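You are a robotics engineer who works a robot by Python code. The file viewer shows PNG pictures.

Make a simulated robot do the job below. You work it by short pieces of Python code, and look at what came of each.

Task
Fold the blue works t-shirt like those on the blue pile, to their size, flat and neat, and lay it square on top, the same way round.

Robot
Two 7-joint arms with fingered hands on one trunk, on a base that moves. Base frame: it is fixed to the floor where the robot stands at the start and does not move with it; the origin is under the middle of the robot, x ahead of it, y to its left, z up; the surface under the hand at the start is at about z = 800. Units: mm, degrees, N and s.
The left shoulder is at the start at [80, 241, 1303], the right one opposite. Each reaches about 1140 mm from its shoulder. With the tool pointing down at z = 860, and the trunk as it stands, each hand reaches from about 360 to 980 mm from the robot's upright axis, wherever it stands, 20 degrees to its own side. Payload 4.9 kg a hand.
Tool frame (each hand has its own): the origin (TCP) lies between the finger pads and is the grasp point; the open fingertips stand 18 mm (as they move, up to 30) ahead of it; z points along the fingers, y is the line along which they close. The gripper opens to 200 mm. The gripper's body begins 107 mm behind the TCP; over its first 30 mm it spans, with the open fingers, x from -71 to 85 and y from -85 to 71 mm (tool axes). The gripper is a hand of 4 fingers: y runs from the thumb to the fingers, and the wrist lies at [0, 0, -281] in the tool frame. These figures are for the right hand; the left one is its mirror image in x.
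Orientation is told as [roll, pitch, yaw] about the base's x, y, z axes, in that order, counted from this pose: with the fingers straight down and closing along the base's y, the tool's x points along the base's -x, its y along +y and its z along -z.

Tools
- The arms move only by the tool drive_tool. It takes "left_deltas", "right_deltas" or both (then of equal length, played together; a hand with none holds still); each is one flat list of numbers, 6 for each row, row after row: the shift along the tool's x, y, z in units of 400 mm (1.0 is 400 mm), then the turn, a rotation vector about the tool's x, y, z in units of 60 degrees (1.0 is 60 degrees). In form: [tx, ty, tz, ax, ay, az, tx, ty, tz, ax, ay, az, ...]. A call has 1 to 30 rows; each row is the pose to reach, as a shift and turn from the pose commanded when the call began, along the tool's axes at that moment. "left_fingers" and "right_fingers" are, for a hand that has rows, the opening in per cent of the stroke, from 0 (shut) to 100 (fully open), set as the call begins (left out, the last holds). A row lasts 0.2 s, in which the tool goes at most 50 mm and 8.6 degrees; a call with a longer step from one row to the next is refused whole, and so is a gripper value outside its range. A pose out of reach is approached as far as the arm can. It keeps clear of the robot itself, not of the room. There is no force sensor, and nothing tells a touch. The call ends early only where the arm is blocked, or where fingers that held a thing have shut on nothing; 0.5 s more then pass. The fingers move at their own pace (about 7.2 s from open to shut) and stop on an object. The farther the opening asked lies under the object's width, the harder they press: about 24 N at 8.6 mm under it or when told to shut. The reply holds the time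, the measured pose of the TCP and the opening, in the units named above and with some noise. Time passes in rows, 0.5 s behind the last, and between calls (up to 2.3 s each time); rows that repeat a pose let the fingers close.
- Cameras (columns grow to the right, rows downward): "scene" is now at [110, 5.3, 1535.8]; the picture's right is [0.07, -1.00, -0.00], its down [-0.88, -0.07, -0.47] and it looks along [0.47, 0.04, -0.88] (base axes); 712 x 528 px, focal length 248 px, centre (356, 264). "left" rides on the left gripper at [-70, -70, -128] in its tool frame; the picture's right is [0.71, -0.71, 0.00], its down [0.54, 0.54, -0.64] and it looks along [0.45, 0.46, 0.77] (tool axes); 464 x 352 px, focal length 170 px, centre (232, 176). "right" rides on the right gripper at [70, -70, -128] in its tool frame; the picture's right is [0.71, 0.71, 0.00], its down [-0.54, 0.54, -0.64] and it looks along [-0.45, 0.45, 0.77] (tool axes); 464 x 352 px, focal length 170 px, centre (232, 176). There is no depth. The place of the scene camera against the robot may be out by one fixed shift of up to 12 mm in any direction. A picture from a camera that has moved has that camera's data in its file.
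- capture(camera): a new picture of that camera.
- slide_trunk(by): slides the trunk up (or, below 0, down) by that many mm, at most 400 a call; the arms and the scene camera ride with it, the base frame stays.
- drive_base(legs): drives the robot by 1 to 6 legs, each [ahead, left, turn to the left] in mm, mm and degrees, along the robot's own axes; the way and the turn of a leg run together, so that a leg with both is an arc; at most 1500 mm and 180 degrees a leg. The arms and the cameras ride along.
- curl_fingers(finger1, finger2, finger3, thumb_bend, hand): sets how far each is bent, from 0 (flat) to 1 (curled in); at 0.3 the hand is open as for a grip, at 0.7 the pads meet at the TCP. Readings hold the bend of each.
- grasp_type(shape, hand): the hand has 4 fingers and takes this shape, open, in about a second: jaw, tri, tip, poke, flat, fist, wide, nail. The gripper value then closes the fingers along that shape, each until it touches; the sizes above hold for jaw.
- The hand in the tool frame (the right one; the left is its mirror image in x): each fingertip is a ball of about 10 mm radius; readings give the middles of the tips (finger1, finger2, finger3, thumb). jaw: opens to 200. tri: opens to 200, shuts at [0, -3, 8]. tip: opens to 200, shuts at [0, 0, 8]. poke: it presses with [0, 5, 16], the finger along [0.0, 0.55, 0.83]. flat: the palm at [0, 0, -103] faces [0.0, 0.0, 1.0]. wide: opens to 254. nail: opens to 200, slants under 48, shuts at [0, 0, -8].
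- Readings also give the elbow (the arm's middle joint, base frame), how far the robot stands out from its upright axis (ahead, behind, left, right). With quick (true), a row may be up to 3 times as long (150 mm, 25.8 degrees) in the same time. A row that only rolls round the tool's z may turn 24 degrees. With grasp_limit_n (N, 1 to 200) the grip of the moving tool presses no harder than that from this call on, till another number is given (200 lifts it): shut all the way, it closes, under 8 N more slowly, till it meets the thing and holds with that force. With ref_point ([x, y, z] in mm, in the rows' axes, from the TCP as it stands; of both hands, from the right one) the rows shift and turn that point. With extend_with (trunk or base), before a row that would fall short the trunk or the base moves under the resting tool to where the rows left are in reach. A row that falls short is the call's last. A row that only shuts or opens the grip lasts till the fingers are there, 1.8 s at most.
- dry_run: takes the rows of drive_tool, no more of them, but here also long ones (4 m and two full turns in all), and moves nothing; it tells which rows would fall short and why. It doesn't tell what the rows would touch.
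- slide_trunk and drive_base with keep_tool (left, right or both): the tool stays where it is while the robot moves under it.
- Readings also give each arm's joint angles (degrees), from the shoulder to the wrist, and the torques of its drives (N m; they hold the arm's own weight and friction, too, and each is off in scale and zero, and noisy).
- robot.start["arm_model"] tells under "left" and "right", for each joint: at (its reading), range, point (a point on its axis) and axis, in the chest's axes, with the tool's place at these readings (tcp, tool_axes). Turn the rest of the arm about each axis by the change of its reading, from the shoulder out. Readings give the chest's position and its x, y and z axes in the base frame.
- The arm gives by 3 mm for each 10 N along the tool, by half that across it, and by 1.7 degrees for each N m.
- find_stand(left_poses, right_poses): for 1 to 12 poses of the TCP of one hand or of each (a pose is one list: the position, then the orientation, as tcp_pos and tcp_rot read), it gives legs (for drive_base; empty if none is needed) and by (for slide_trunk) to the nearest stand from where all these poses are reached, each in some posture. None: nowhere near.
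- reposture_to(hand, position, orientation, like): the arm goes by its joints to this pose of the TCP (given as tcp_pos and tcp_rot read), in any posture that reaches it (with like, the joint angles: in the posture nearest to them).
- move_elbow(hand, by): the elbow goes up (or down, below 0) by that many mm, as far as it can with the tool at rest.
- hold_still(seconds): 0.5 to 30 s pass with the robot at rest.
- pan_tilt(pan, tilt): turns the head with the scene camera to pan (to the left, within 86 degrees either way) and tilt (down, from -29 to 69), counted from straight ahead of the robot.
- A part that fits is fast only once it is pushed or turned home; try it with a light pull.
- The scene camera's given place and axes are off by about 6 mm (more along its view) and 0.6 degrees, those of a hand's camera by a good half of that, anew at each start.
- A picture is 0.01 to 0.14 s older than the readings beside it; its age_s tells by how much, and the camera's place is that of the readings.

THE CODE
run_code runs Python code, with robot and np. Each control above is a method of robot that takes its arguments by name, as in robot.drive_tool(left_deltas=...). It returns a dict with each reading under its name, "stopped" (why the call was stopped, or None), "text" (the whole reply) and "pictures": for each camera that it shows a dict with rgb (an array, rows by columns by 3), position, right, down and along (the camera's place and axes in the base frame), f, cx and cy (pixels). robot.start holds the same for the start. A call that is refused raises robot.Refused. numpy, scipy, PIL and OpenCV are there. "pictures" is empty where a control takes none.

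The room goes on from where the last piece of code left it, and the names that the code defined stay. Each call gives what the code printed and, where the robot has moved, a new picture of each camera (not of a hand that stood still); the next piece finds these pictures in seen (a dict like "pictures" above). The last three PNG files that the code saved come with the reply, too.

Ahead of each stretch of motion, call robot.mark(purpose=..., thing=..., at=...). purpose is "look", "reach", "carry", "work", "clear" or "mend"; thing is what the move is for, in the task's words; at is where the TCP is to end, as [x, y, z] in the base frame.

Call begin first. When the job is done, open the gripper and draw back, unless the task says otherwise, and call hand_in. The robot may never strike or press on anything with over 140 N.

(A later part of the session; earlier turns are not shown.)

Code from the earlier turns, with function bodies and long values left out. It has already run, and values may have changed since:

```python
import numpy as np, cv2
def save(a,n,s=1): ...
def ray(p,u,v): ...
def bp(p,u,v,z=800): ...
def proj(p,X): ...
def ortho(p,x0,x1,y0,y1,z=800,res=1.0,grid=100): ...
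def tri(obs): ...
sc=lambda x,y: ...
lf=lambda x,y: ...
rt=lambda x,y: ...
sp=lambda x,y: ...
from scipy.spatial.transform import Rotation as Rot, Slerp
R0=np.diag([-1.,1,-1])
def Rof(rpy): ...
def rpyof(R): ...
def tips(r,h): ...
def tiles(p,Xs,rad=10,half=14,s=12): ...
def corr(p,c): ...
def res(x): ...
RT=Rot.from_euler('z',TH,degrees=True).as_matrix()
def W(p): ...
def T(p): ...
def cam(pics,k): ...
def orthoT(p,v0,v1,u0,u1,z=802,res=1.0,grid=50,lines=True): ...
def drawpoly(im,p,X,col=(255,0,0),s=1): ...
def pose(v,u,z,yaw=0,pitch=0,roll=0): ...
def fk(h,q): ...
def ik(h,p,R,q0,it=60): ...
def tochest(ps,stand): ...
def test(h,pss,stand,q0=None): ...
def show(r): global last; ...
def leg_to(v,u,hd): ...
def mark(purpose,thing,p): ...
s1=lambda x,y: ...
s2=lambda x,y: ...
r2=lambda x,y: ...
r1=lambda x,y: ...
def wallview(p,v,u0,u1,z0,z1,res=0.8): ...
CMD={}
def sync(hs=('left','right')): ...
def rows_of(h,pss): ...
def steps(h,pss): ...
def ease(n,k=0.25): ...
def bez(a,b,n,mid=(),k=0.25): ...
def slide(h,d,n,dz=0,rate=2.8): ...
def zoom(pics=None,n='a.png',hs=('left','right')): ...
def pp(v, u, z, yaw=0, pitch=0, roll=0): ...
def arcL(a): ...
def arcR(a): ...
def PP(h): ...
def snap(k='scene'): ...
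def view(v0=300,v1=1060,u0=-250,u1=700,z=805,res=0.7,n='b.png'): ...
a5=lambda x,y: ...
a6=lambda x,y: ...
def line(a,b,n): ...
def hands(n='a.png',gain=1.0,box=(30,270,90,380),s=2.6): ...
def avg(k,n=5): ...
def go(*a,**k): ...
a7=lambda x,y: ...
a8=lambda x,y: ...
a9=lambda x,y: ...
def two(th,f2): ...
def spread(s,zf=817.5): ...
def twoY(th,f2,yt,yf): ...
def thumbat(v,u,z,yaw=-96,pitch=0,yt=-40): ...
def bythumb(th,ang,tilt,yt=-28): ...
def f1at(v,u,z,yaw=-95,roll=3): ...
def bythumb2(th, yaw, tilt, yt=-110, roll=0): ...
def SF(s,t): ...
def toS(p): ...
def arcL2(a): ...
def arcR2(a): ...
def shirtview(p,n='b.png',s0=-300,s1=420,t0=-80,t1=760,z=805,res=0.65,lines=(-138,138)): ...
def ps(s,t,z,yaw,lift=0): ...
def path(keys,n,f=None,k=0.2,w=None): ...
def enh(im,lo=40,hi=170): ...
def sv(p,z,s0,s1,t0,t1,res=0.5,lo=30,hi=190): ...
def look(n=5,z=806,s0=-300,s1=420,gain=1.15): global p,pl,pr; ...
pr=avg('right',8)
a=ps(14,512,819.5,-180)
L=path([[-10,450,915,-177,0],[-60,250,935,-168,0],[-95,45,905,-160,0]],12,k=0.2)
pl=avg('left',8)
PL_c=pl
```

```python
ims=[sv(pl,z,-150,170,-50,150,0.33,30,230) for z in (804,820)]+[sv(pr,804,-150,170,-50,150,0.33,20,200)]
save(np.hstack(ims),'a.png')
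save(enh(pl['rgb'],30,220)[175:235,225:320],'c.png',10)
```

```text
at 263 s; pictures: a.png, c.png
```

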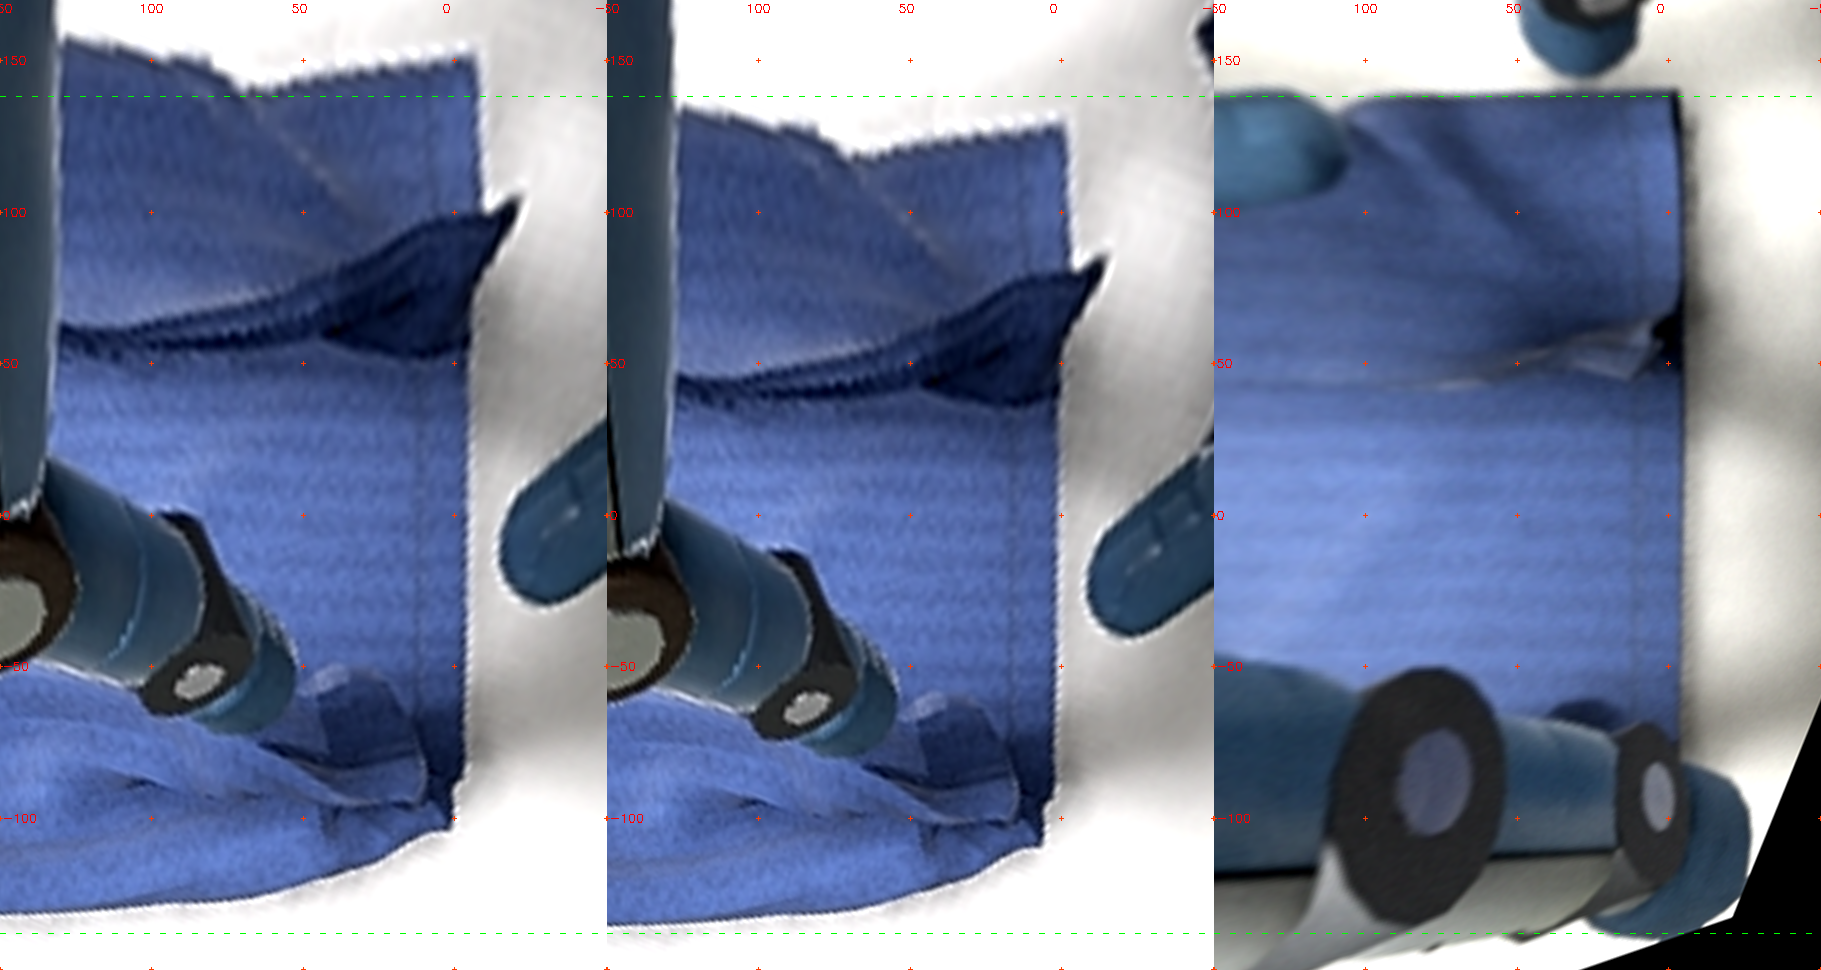

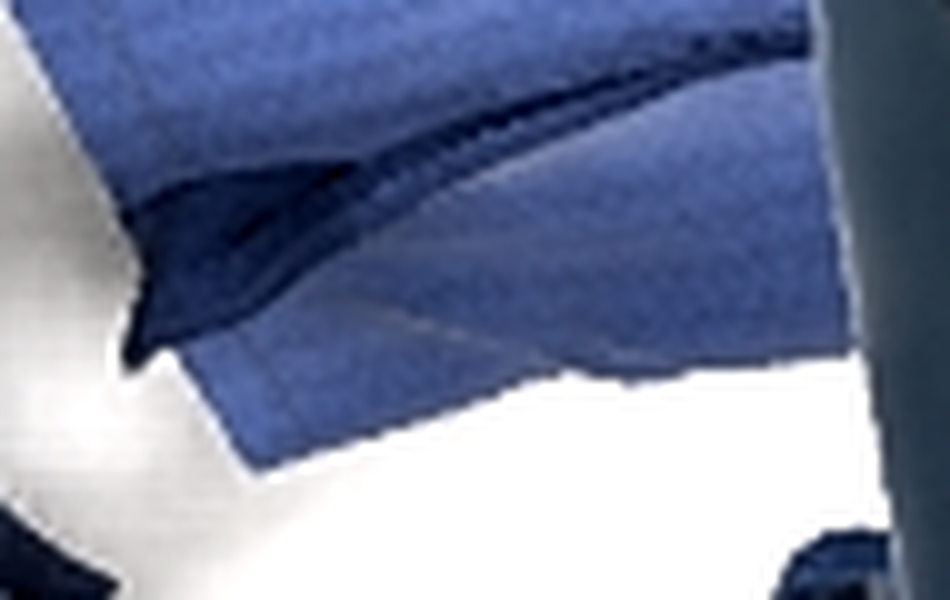

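```python
def ps2(s,t,z,yaw,lift=0,roll=0):
    q=SF(s,t);R=RT@Rot.from_euler('z',yaw,degrees=True).as_matrix()@Rot.from_euler('x',roll,degrees=True).as_matrix()@Rot.from_euler('y',-lift,degrees=True).as_matrix()@R0
    return W([q[0],q[1],z])-R@[0,0,8],R
def fingers(h,psn,op=40):
    p_,R=psn;o=op/2+10
    return [np.r_[toS(T(p_+R@np.array(x))),(p_+R@np.array(x))[2]].round().tolist() for x in ([146,0,-13],[0,o,8],[-146,0,-13],[0,-o,8],[70 if h=='right' else -70,-70,-128])]
Rr=path([[118,12,900,20,0,0],[92,26,862,9,-2,3],[70,30,832,5,-3,5],[40,33,823,5,-3,5]],11,f=ps2,k=0.2,w=[0,.4,.72,1])
L=path([[-95,45,905,-160,0,0],[-135,50,915,-135,0,1],[-145,50,912,-108,0,2]],11,f=ps2)
print(steps('left',L),steps('right',Rr),fingers('right',Rr[-1]),fingers('left',L[-1],14))
mark('work','blue works t-shirt (smooth the hem corners)',T(Rr[-1][0]))
r=go(L,Rr,lf=14)
Rr=path([[40,33,823,5,-3,5],[46,30,856,6,-2,3],[100,16,875,10,0,0],[124,12,872,10,0,0]],9,f=ps2,k=0.2)
L=path([[-145,50,912,-108,0,2],[-135,48,905,-105,0,3],[-108,42,885,-105,0,3],[-96,40,862,-105,0,3]],9,f=ps2)
if not r['stopped']:
    r=go(L,Rr)
    hands('a.png',1.15,(0,280,60,400),2.6)
```

```text
(np.float64(10.8), np.float64(5.9)) (np.float64(13.6), np.float64(3.3)) [[-103.0, 10.0, 852.0], [36.0, 63.0, 826.0], [186.0, 52.0, 836.0], [44.0, 3.0, 820.0], [-11.0, -57.0, 956.0]] [[-108.0, 191.0, 933.0], [-129.0, 46.0, 913.0], [-183.0, -91.0, 933.0], [-161.0, 54.0, 911.0], [-235.0, 2.0, 1045.0]]
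t 266.2 stopped None base [ 21. 215.] 0.6 chest z 1416.1
  left [331.1 -29.2 920. ] [   2.    0. -108.] w 13.9 q [-9, 61, -96, 109, 58, -94, 100]
  right [515.2 -56.4 832.1] [5.1 2.8 5.2] w 39.2 q [56, 87, -132, 117, 71, -52, -28]
   left err [-0.5  0.   0. ] tips [0.5, 17.6, 7.7] [-0.6, -17.7, 7.9] tau [-0.13, 24.64, 15.3, 10.37, -0.12, -0.24, -0.38]
   right err [-1.   0.4  1.1] tips [0.9, 30.4, 8.1] [0.0, -30.2, 7.7] tau [0.34, 25.95, 12.41, 1.98, 0.21, 0.17, -0.04]
t 268.5 stopped None base [ 21. 215.] 0.6 chest z 1415.3
  left [379.4 -41.3 870.4] [ 3.100e+00  1.000e-01 -1.052e+02] w 13.9 q [-8, 60, -98, 100, 55, -89, 96]
  right [597.5 -80.8 880.6] [0.1 0.  9.9] w 39.2 q [52, 93, -128, 112, 77, -54, -36]
   left err [-0.5  0.5  0.4] tips [0.5, 17.6, 7.7] [-0.6, -17.7, 7.9] tau [-1.2, 26.09, 15.77, 9.92, -0.14, -0.19, -0.41]
   right err [-1.   0.9  0.6] tips [0.9, 30.4, 8.1] [0.0, -30.2, 7.7] tau [1.55, 27.72, 13.18, 0.21, -0.09, 0.2, 0.04]
at 268 s; pictures: scene, right, left, a.png
```

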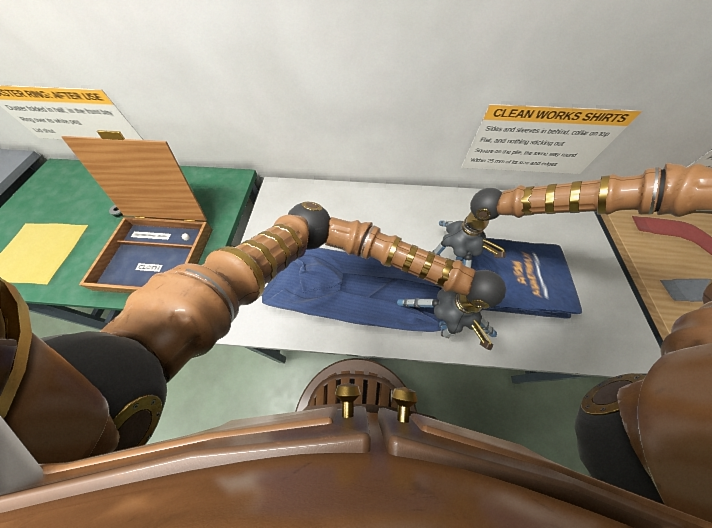

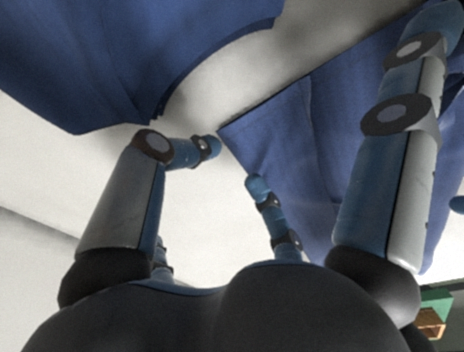

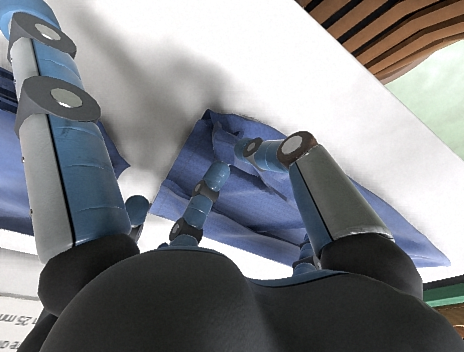

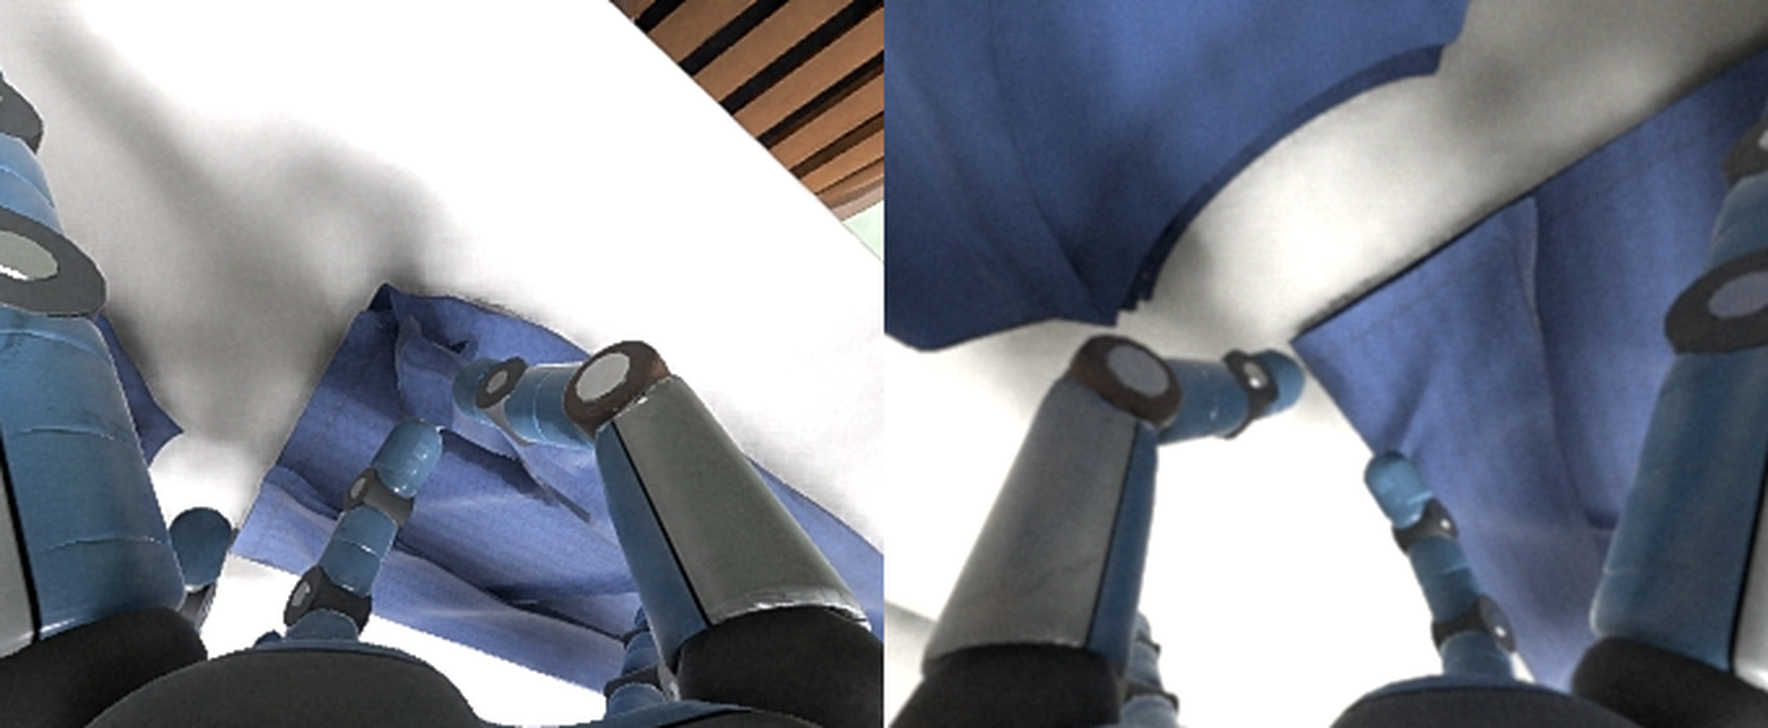

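```python
pl=avg('left',8);PL_d=pl
ims=[np.hstack([sv(q_,z,-140,0,-30,130,0.25,30,230) for z in (806,820,832)]) for q_ in (PL_c,PL_d)]
save(np.vstack(ims),'a.png')
print(toS(T(pl['position'])),pl['position'][2])
```

```text
[-184.81490637  -10.58291498] 994.1890808385382
at 268 s; pictures: a.png
```

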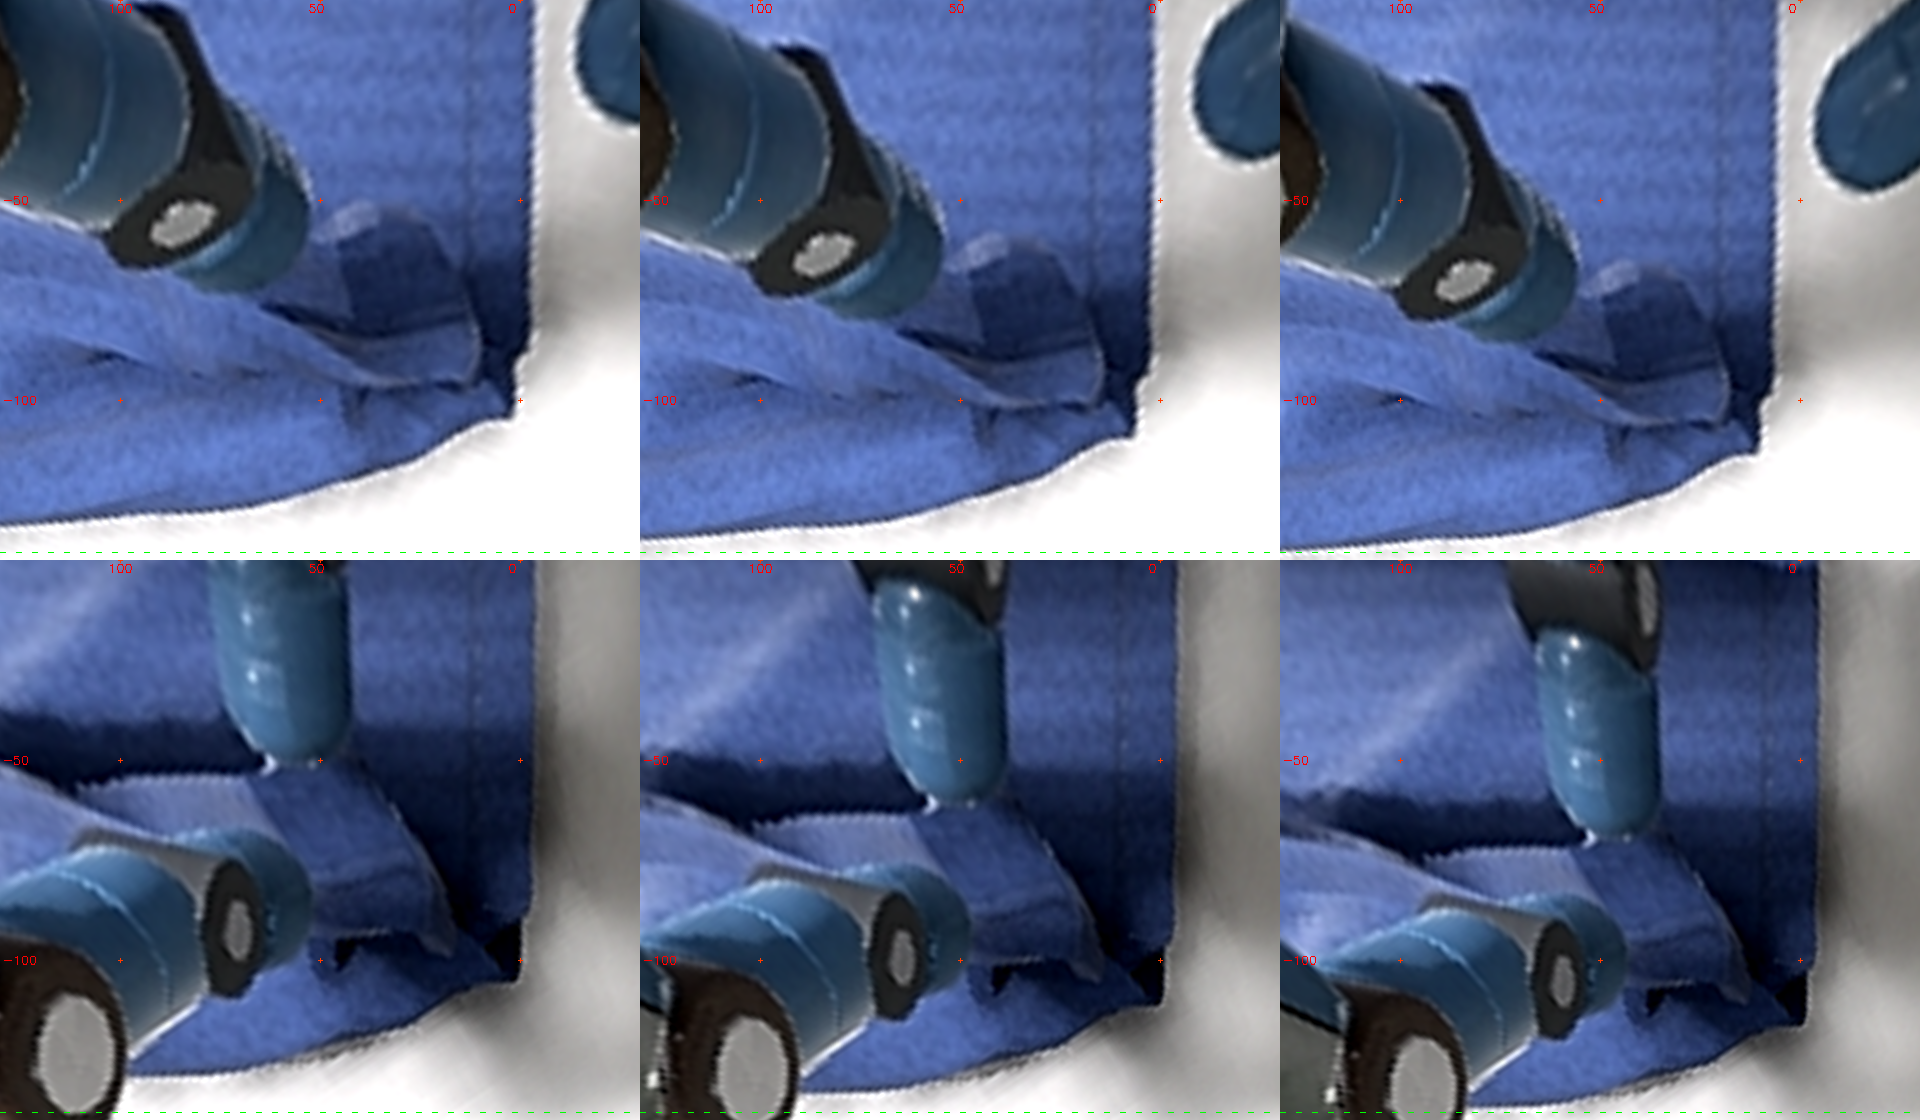

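```python
a=ps2(-97,47,818,-105,0,3)
mark('work','blue works t-shirt (smooth the near hem corner)',T(a[0]))
r=go(bez(CMD['left'],a,5),None)
save(np.clip(snap('left')['rgb'][40:280,100:400]*1.2,0,255),'c.png',3)
b=ps2(-97+36*0.97,47-36*0.26,818,-105,0,3)
L=[a]+line(a,b,11)
r=go(L,None,lf=96)
save(np.clip(snap('left')['rgb'][40:280,100:400]*1.2,0,255),'a.png',3)
```

```text
t 269.7 stopped None base [ 21. 215.] 0.6 chest z 1415.2
  left [379.3 -34.8 826.9] [ 3.200e+00  1.000e-01 -1.052e+02] w 13.9 q [-8, 57, -101, 98, 53, -85, 95]
  right [597.6 -81.  880.6] [ 0.1 -0.1  9.9] w 39.2 q [52, 93, -128, 112, 77, -54, -36]
   left err [ 0.1 -0.   0.9] tips [0.5, 17.6, 7.7] [-0.6, -17.7, 7.9] tau [-1.01, 25.39, 15.69, 10.75, -0.11, -0.17, -0.41]
   right err [-0.9  0.7  0.6] tips [0.9, 30.4, 8.1] [0.0, -30.2, 7.7] tau [0.82, 27.9, 13.62, 0.4, 0.05, 0.1, -0.13]
t 273.6 stopped None base [ 21. 215.] 0.6 chest z 1415.3
  left [412.9 -45.3 826.7] [ 3.100e+00  1.000e-01 -1.052e+02] w 96.0 q [-8, 58, -99, 93, 54, -84, 90]
  right [597.6 -81.  880.6] [ 0.1 -0.1  9.9] w 39.2 q [52, 93, -128, 112, 77, -54, -36]
   left err [-0.7  0.7  0.7] tips [0.2, 57.1, 8.4] [0.3, -57.6, 8.0] tau [-0.96, 27.39, 14.85, 9.99, -0.15, -0.16, -0.48]
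   right err [-0.9  0.7  0.6] tips [0.9, 30.4, 8.1] [0.0, -30.2, 7.7] tau [0.29, 28.09, 13.56, 0.17, -0.17, 0.1, -0.02]
at 274 s; pictures: scene, left, c.png, a.png
```

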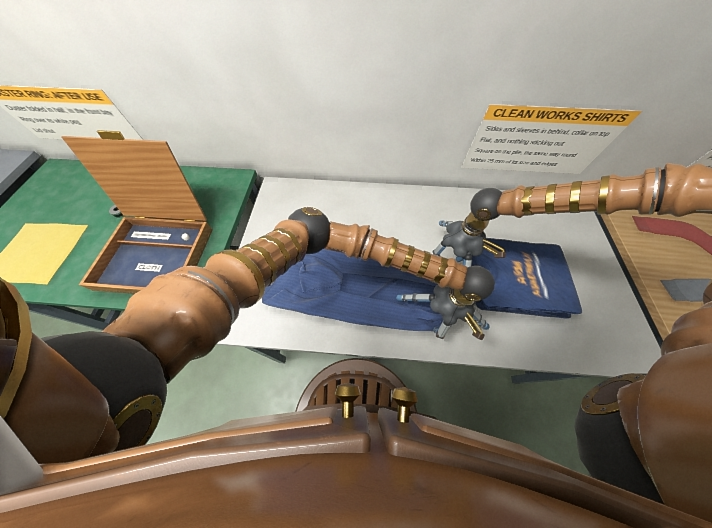

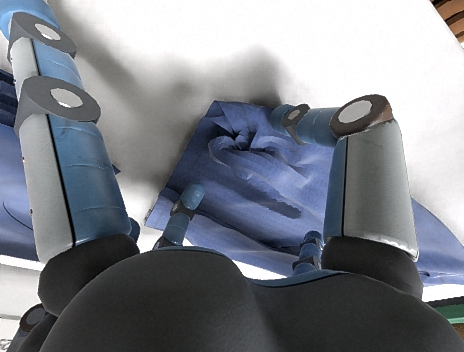

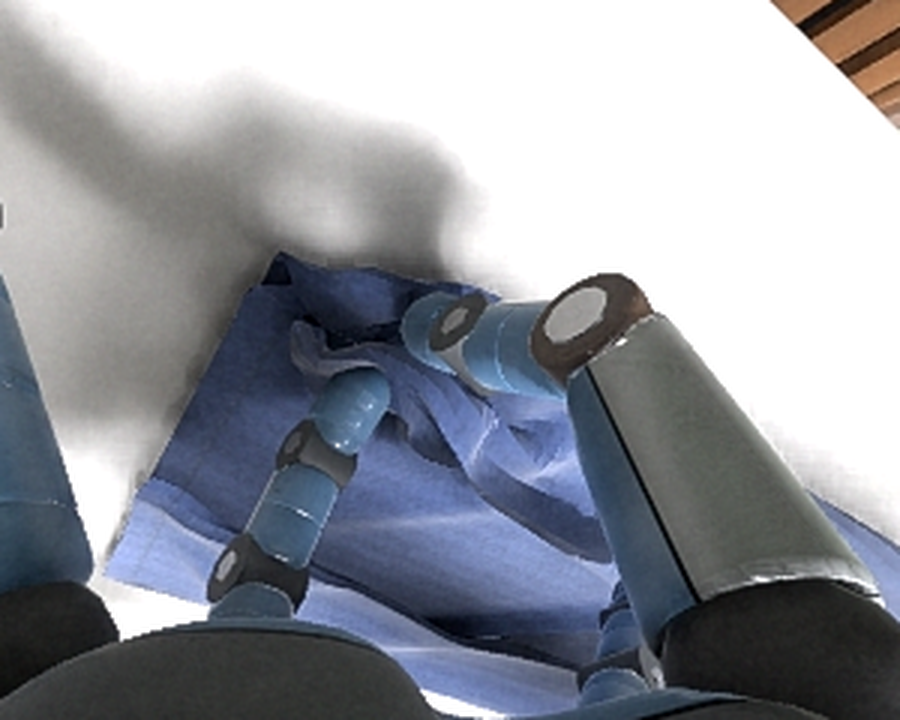

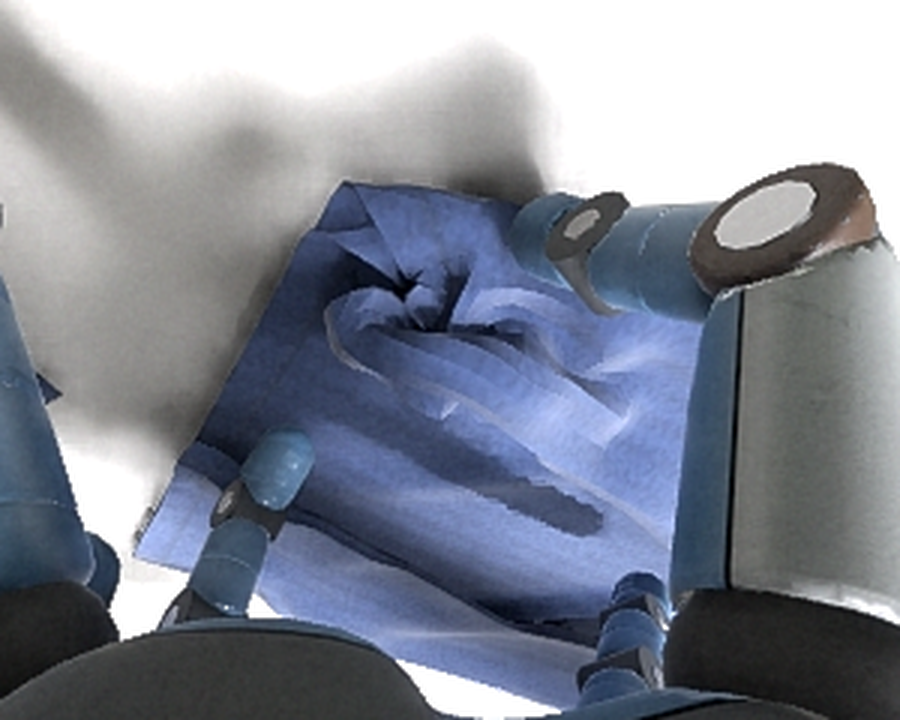

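```python
pl=avg('left',8);PL_e=pl;pr=avg('right',6)
save(enh(pl['rgb'],30,230)[85:225,170:345],'a.png',7)
save(np.hstack([sv(pl,z,-150,10,-30,150,0.25,30,230) for z in (806,820)]),'b.png')
save(enh(pr['rgb'],10,160)[0:352,330:464],'c.png',3)
print(toS(T(pl['position'])),pl['position'][2])
```

```text
[-151.04435016  -12.74920171] 950.5886189477524
at 274 s; pictures: a.png, b.png, c.png
```

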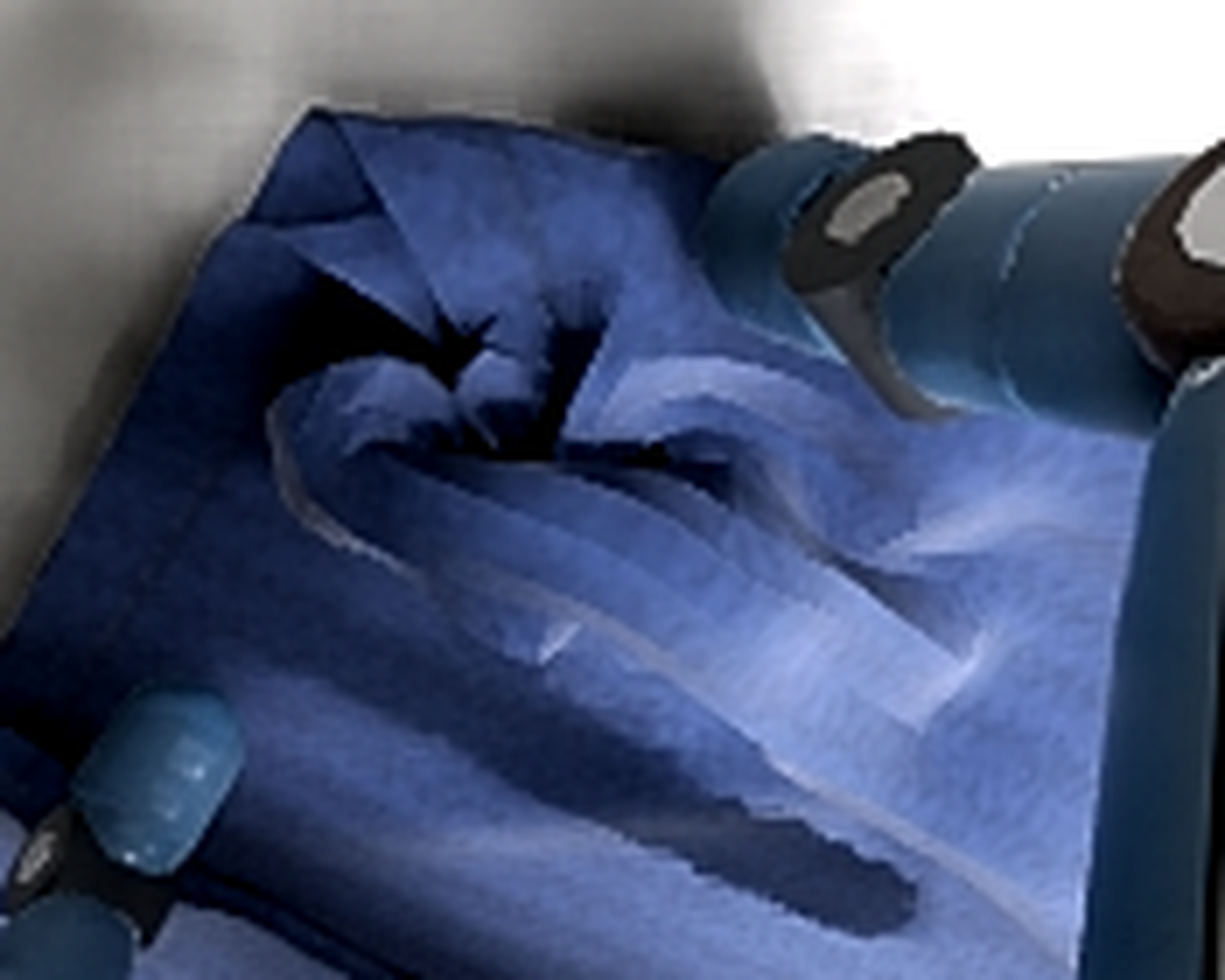

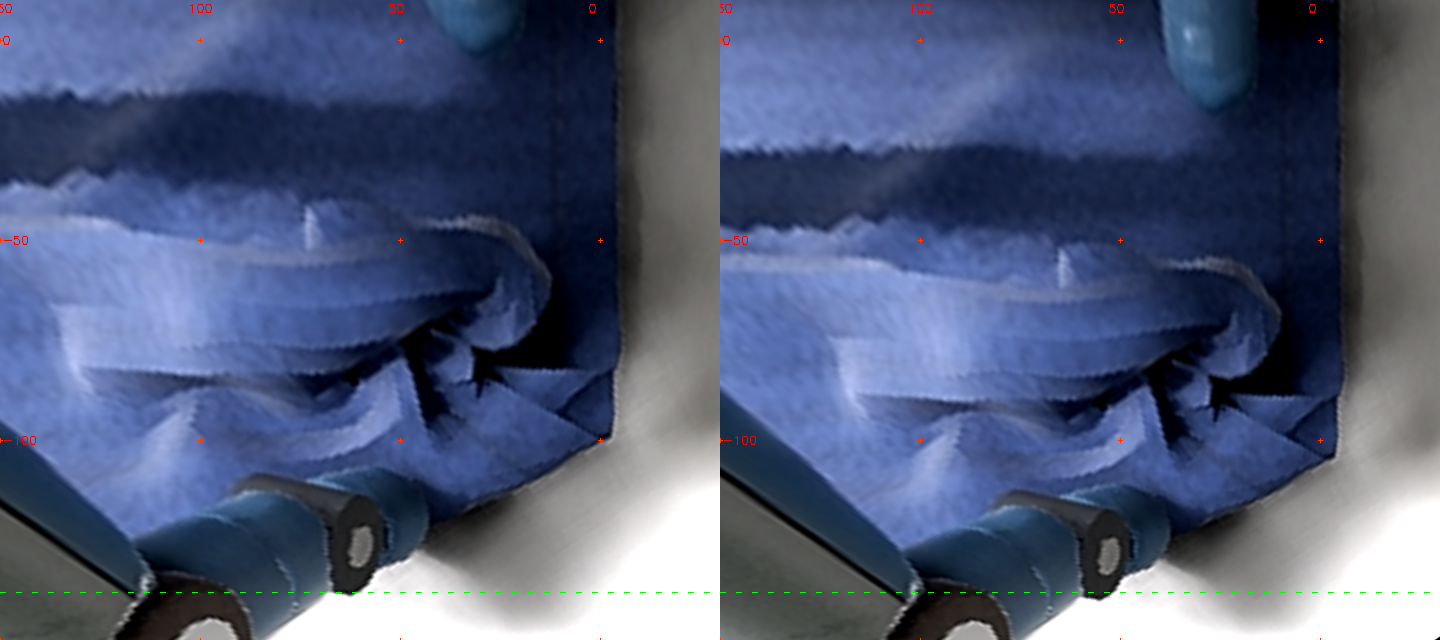

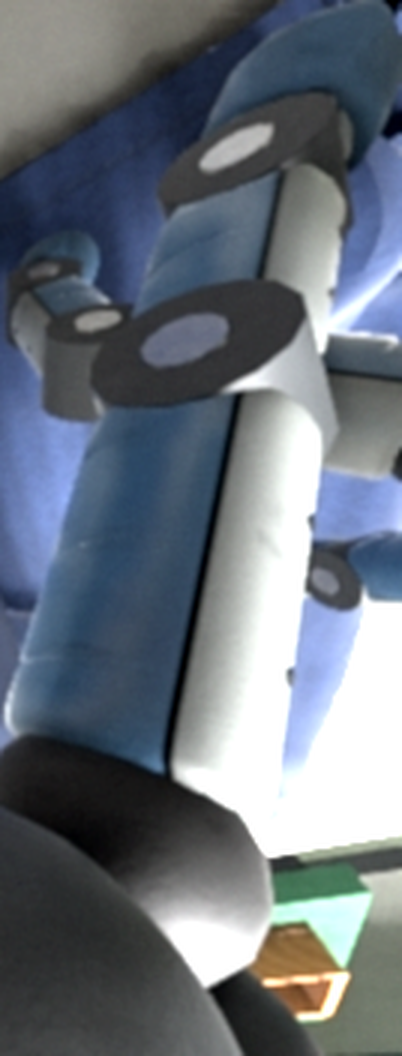

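```python
mark('reach','blue works t-shirt (hem corners)',list(SF(-89,17))+[820])
L=path([[-62,37.6,818,-105,0,3],[-64,36,850,-107,0,2],[-82,22,858,-117,0,0],[-89,16.5,850,-120,0,0]],8,f=ps2)
Rr=bez(CMD['right'],ps2(121,14,850,10,0,3),8)
r=go(L,Rr,lf=52,rf=40)
pl=avg('left',4);pr=avg('right',4)
def overlay(p_,z,s0,s1,t0,t1,pts,res=0.25,lo=20,hi=220):
    im=sv(p_,z,s0,s1,t0,t1,res,lo,hi)
    for s,t in pts: cv2.circle(im,(int((t1-t)/res),int((s1-s)/res)),int(10/res),(255,255,0),1)
    return im
fl=fingers('left',ps2(-89,16.5,812,-120),52);fr=fingers('right',ps2(121,14,813,10,0,3),40);print(fl,fr)
save(np.hstack([overlay(pl,805,-160,0,-50,110,[f[:2] for f in fl[1:4:2]]),overlay(pr,805,20,180,-50,110,[f[:2] for f in fr[1:4:2]],lo=10,hi=180)]),'a.png')
```

```text
t 275.8 stopped None base [ 21. 215.] 0.6 chest z 1415.4
  left [385.9 -65.8 858.6] [ 0.000e+00  1.000e-01 -1.196e+02] w 52.1 q [-12, 61, -97, 93, 61, -85, 78]
  right [595.4 -79.7 858.3] [ 3.  -0.   9.9] w 39.2 q [53, 90, -128, 110, 78, -52, -40]
   left err [-0.1 -0.   0.6] tips [0.2, 34.2, 7.2] [0.1, -34.2, 8.1] tau [-0.09, 28.45, 16.19, 9.14, -0.08, -0.19, -0.39]
   right err [-0.2  0.2  0.3] tips [0.9, 30.4, 8.1] [0.0, -30.2, 7.7] tau [0.75, 27.19, 13.47, 0.52, -0.04, 0.11, 0.08]
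[[-23.0, 147.0, 833.0], [-57.0, 0.0, 812.0], [-155.0, -114.0, 833.0], [-121.0, 33.0, 812.0], [-183.0, -14.0, 948.0]] [[-21.0, -20.0, 834.0], [114.0, 43.0, 815.0], [263.0, 46.0, 834.0], [128.0, -15.0, 811.0], [70.0, -77.0, 945.0]]
at 276 s; pictures: scene, right, left, a.png
```

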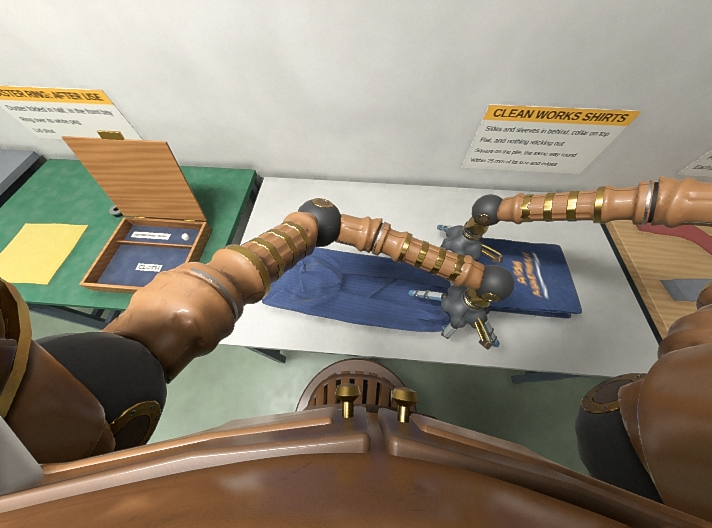

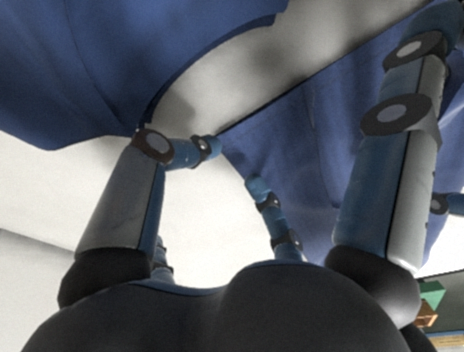

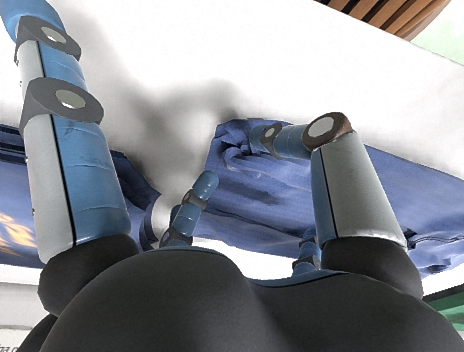

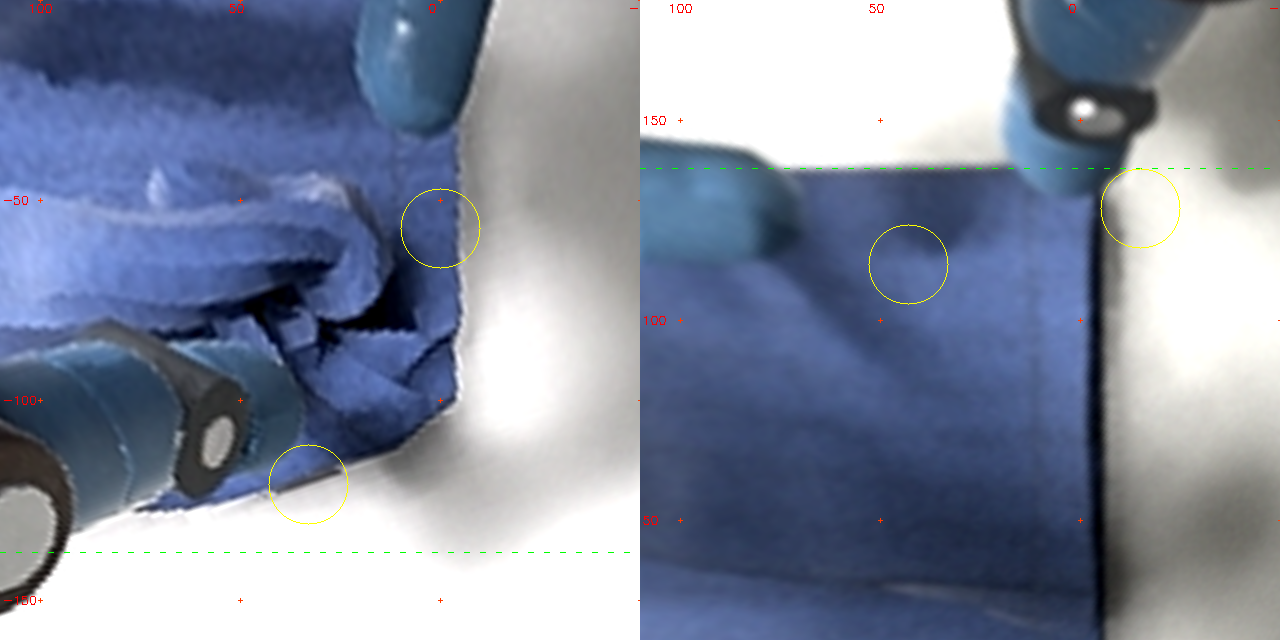

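```python
a=ps2(-89,15.5,812,-120);b=ps2(120,18,812.8,10,0,3)
r=go(bez(CMD['left'],a,5),bez(CMD['right'],b,5))
r=go([a]*8,[b]*8,lf=0,rf=0,grasp_limit_n=8)
hands('c.png',1.15,(0,280,60,400),2.4)
if not r['stopped']:
    mark('work','blue works t-shirt (fold the hem up)',list(SF(-89,575))+[850])
    L=path([[-89,15.5,813,-120,0,0],[-89,24,835,-120,0,0],[-89,70,880,-118,0,0]],6,f=ps2)
    Rr=path([[120,18,813.5,10,0,3],[120,26,835,10,0,2],[120,72,880,7,0,0]],6,f=ps2)
    r=go(L,Rr)
    hands('a.png',1.15,(0,280,60,400),2.4)
```

```text
t 277.3 stopped None base [ 21. 215.] 0.6 chest z 1414.9
  left [384.8 -66.1 820.6] [   0.2    0.  -119.7] w 51.7 q [-13, 60, -99, 90, 59, -82, 78]
  right [594.7 -75.4 821.4] [ 3.  -0.2 10.5] w 39.0 q [52, 87, -130, 106, 75, -50, -40]
   left err [-1.2  0.6  0.6] tips [0.2, 34.2, 7.2] [0.1, -34.2, 8.1] tau [0.17, 27.78, 16.18, 8.52, -0.88, 0.04, -0.32]
   right err [-0.1  0.4  0.6] tips [0.2, 28.6, 8.1] [0.0, -30.2, 7.7] tau [0.79, 25.31, 12.13, 3.03, 1.02, 0.18, 0.33]
t 281.2 stopped None base [ 21. 215.] 0.6 chest z 1414.9
  left [386.4 -66.7 822.1] [ 2.000e-01  1.000e-01 -1.196e+02] w 0.0 q [-13, 60, -99, 90, 59, -82, 77]
  right [593.7 -74.5 823.2] [3.1 0.  9.9] w 0.0 q [52, 87, -130, 107, 75, -50, -39]
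   left err [0.5 0.  2.1] tips [0.2, 12.9, 8.7] [0.4, -9.7, 10.3] tau [-1.95, 25.98, 12.82, 8.6, 0.5, -0.17, -0.38]
   right err [-1.1  1.3  2.4] tips [0.2, 12.6, 10.3] [-0.3, -8.4, 9.9] tau [1.58, 26.79, 11.32, -0.53, -0.25, -0.09, -0.04]
t 283.4 stopped None base [ 21. 215.] 0.6 chest z 1415.9
  left [388.3 -11.9 888.7] [ 1.000e-01  2.000e-01 -1.178e+02] w 0.0 q [-4, 62, -99, 104, 61, -88, 82]
  right [596.8 -20.3 889. ] [ 0.3 -0.1  7.2] w 0.0 q [47, 92, -125, 113, 76, -57, -27]
   left err [-0.6  0.5  0.7] tips [0.2, 12.9, 8.7] [0.4, -9.7, 10.3] tau [-0.99, 25.59, 16.28, 9.52, 0.22, -0.3, -0.38]
   right err [-0.8  1.2  1. ] tips [0.2, 12.6, 10.3] [-0.3, -8.4, 9.9] tau [0.54, 27.07, 13.68, 0.23, -0.03, 0.14, -0.17]
at 284 s; pictures: scene, right, left, c.png, a.png
```

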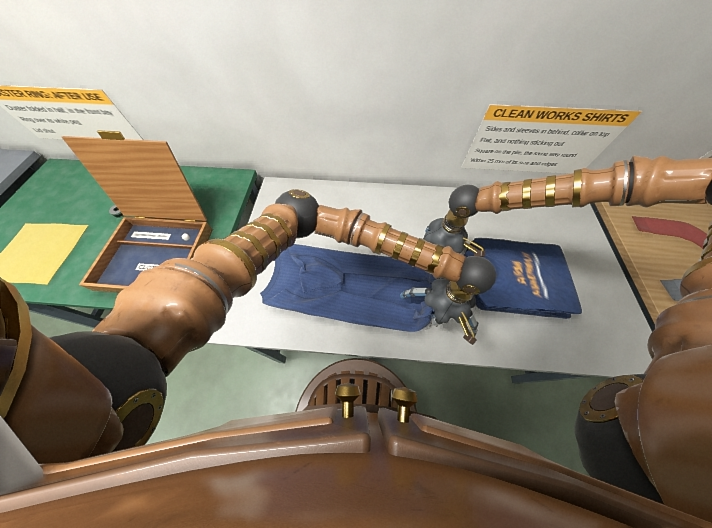

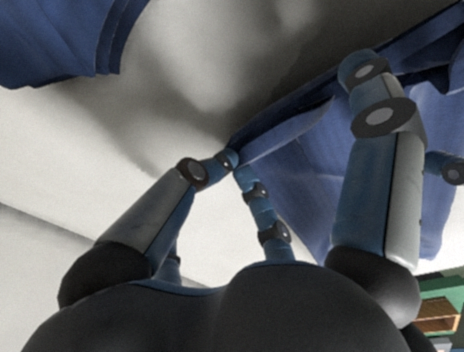

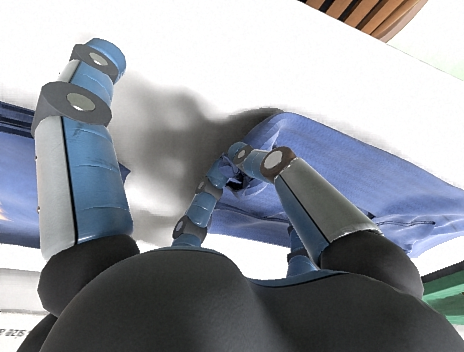

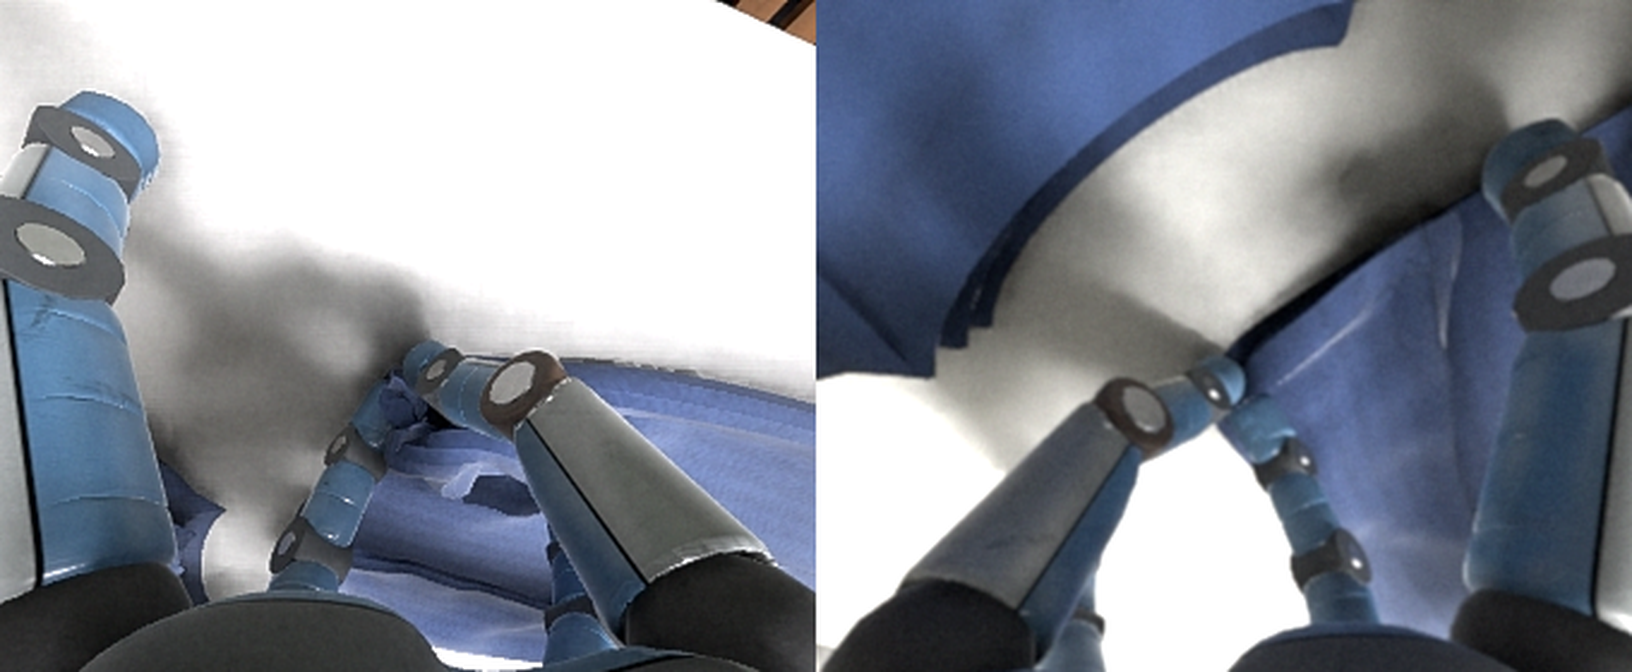

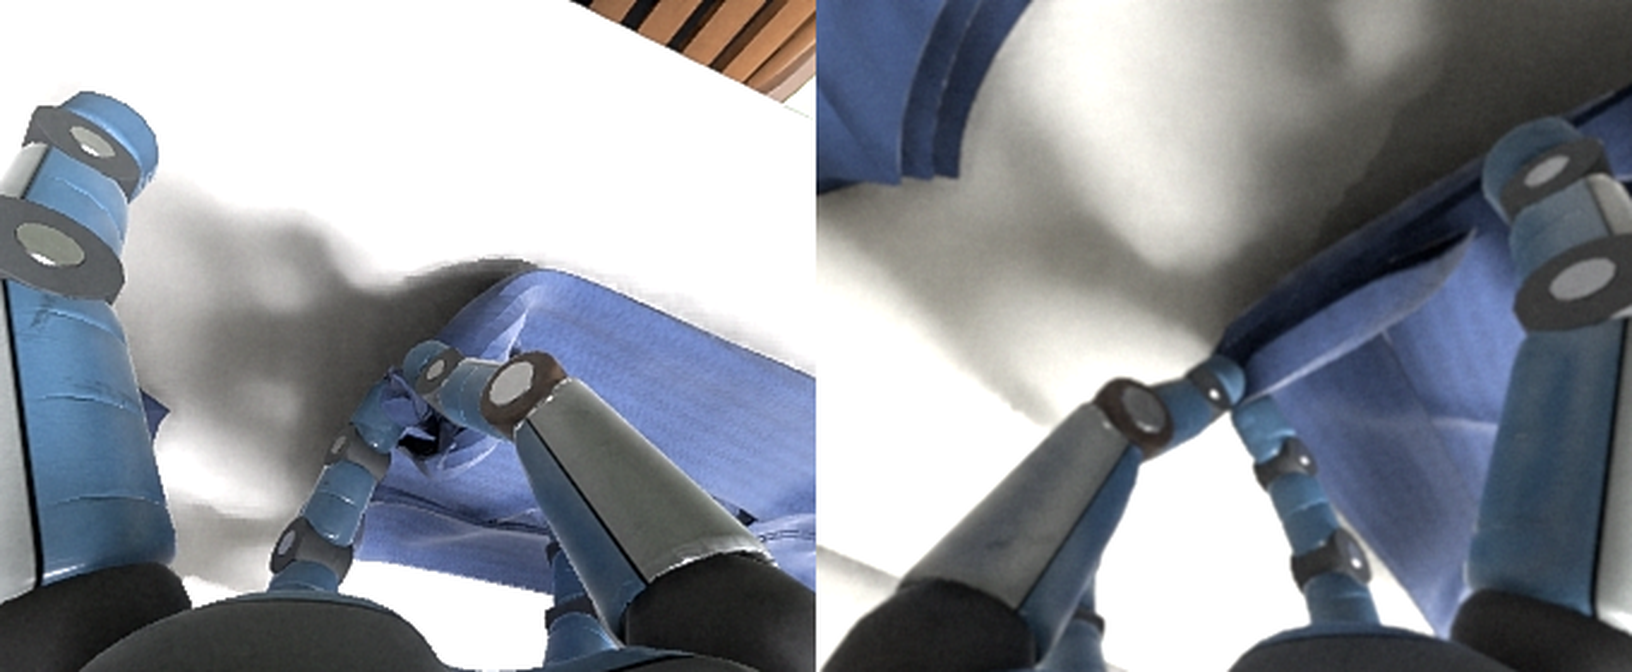

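```python
kt=[(70,880),(150,960),(240,1046),(324,1090),(410,1028),(480,948),(525,893)]
ds=[0,0,1,4,8,11,13];yl=[-118,-114,-106,-96,-86,-78,-74]
L=path([[-89+d,t,z,y,0,0] for (t,z),d,y in zip(kt,ds,yl)],22,f=ps2,k=0.18,w=[0,113,237,335,441,547,618]/np.array(618.))
Rr=path([[120+d,t+2,z,7+0.3*d,0,0] for (t,z),d in zip(kt,ds)],22,f=ps2,k=0.18,w=[0,113,237,335,441,547,618]/np.array(618.))
go(L,Rr,dry=True)
```

```text
[(np.float64(35.8), np.float64(3.6)), (np.float64(35.8), np.float64(0.4))]
every row is in reach
left fingertips at the last pose, as now bent (base frame): [[549.0, 133.0, 895.0], [574.0, 246.0, 892.0], [574.0, 363.0, 895.0], [552.0, 248.0, 891.0]]
right fingertips at the last pose, as now bent (base frame): [[638.0, 183.0, 896.0], [753.0, 172.0, 892.0], [865.0, 138.0, 895.0], [749.0, 153.0, 892.0]]
at 287 s; pictures: scene
```

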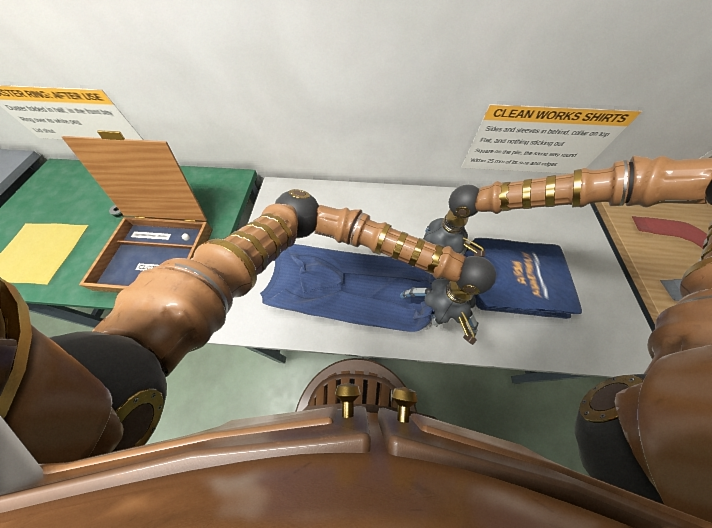

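```python
r=go(L,Rr)
look(s0=-220,s1=260)
```

```text
t 295.7 stopped None base [ 21. 215.] 0.6 chest z 1414.4
  left [425.9 441.1 901.4] [ -0.2  -0.2 -73.9] w 0.0 q [67, 72, -121, 137, 54, -84, 93]
  right [635.1 432.8 902.1] [ 0.2 -0.2 10.8] w 0.0 q [-6, 84, -113, 75, 90, -66, -18]
   left err [-0.3 -0.2  0.4] tips [-0.8, 13.1, 8.9] [-0.7, -7.9, 9.8] tau [-0.14, 21.62, 12.09, 10.85, 0.02, -0.26, -0.52]
   right err [0.1 0.7 1.1] tips [0.2, 12.6, 10.3] [-0.3, -8.4, 9.9] tau [0.46, 34.44, 14.83, -2.45, -0.04, 0.09, -0.13]
at 296 s; pictures: scene, right, left, b.png, a.png
```

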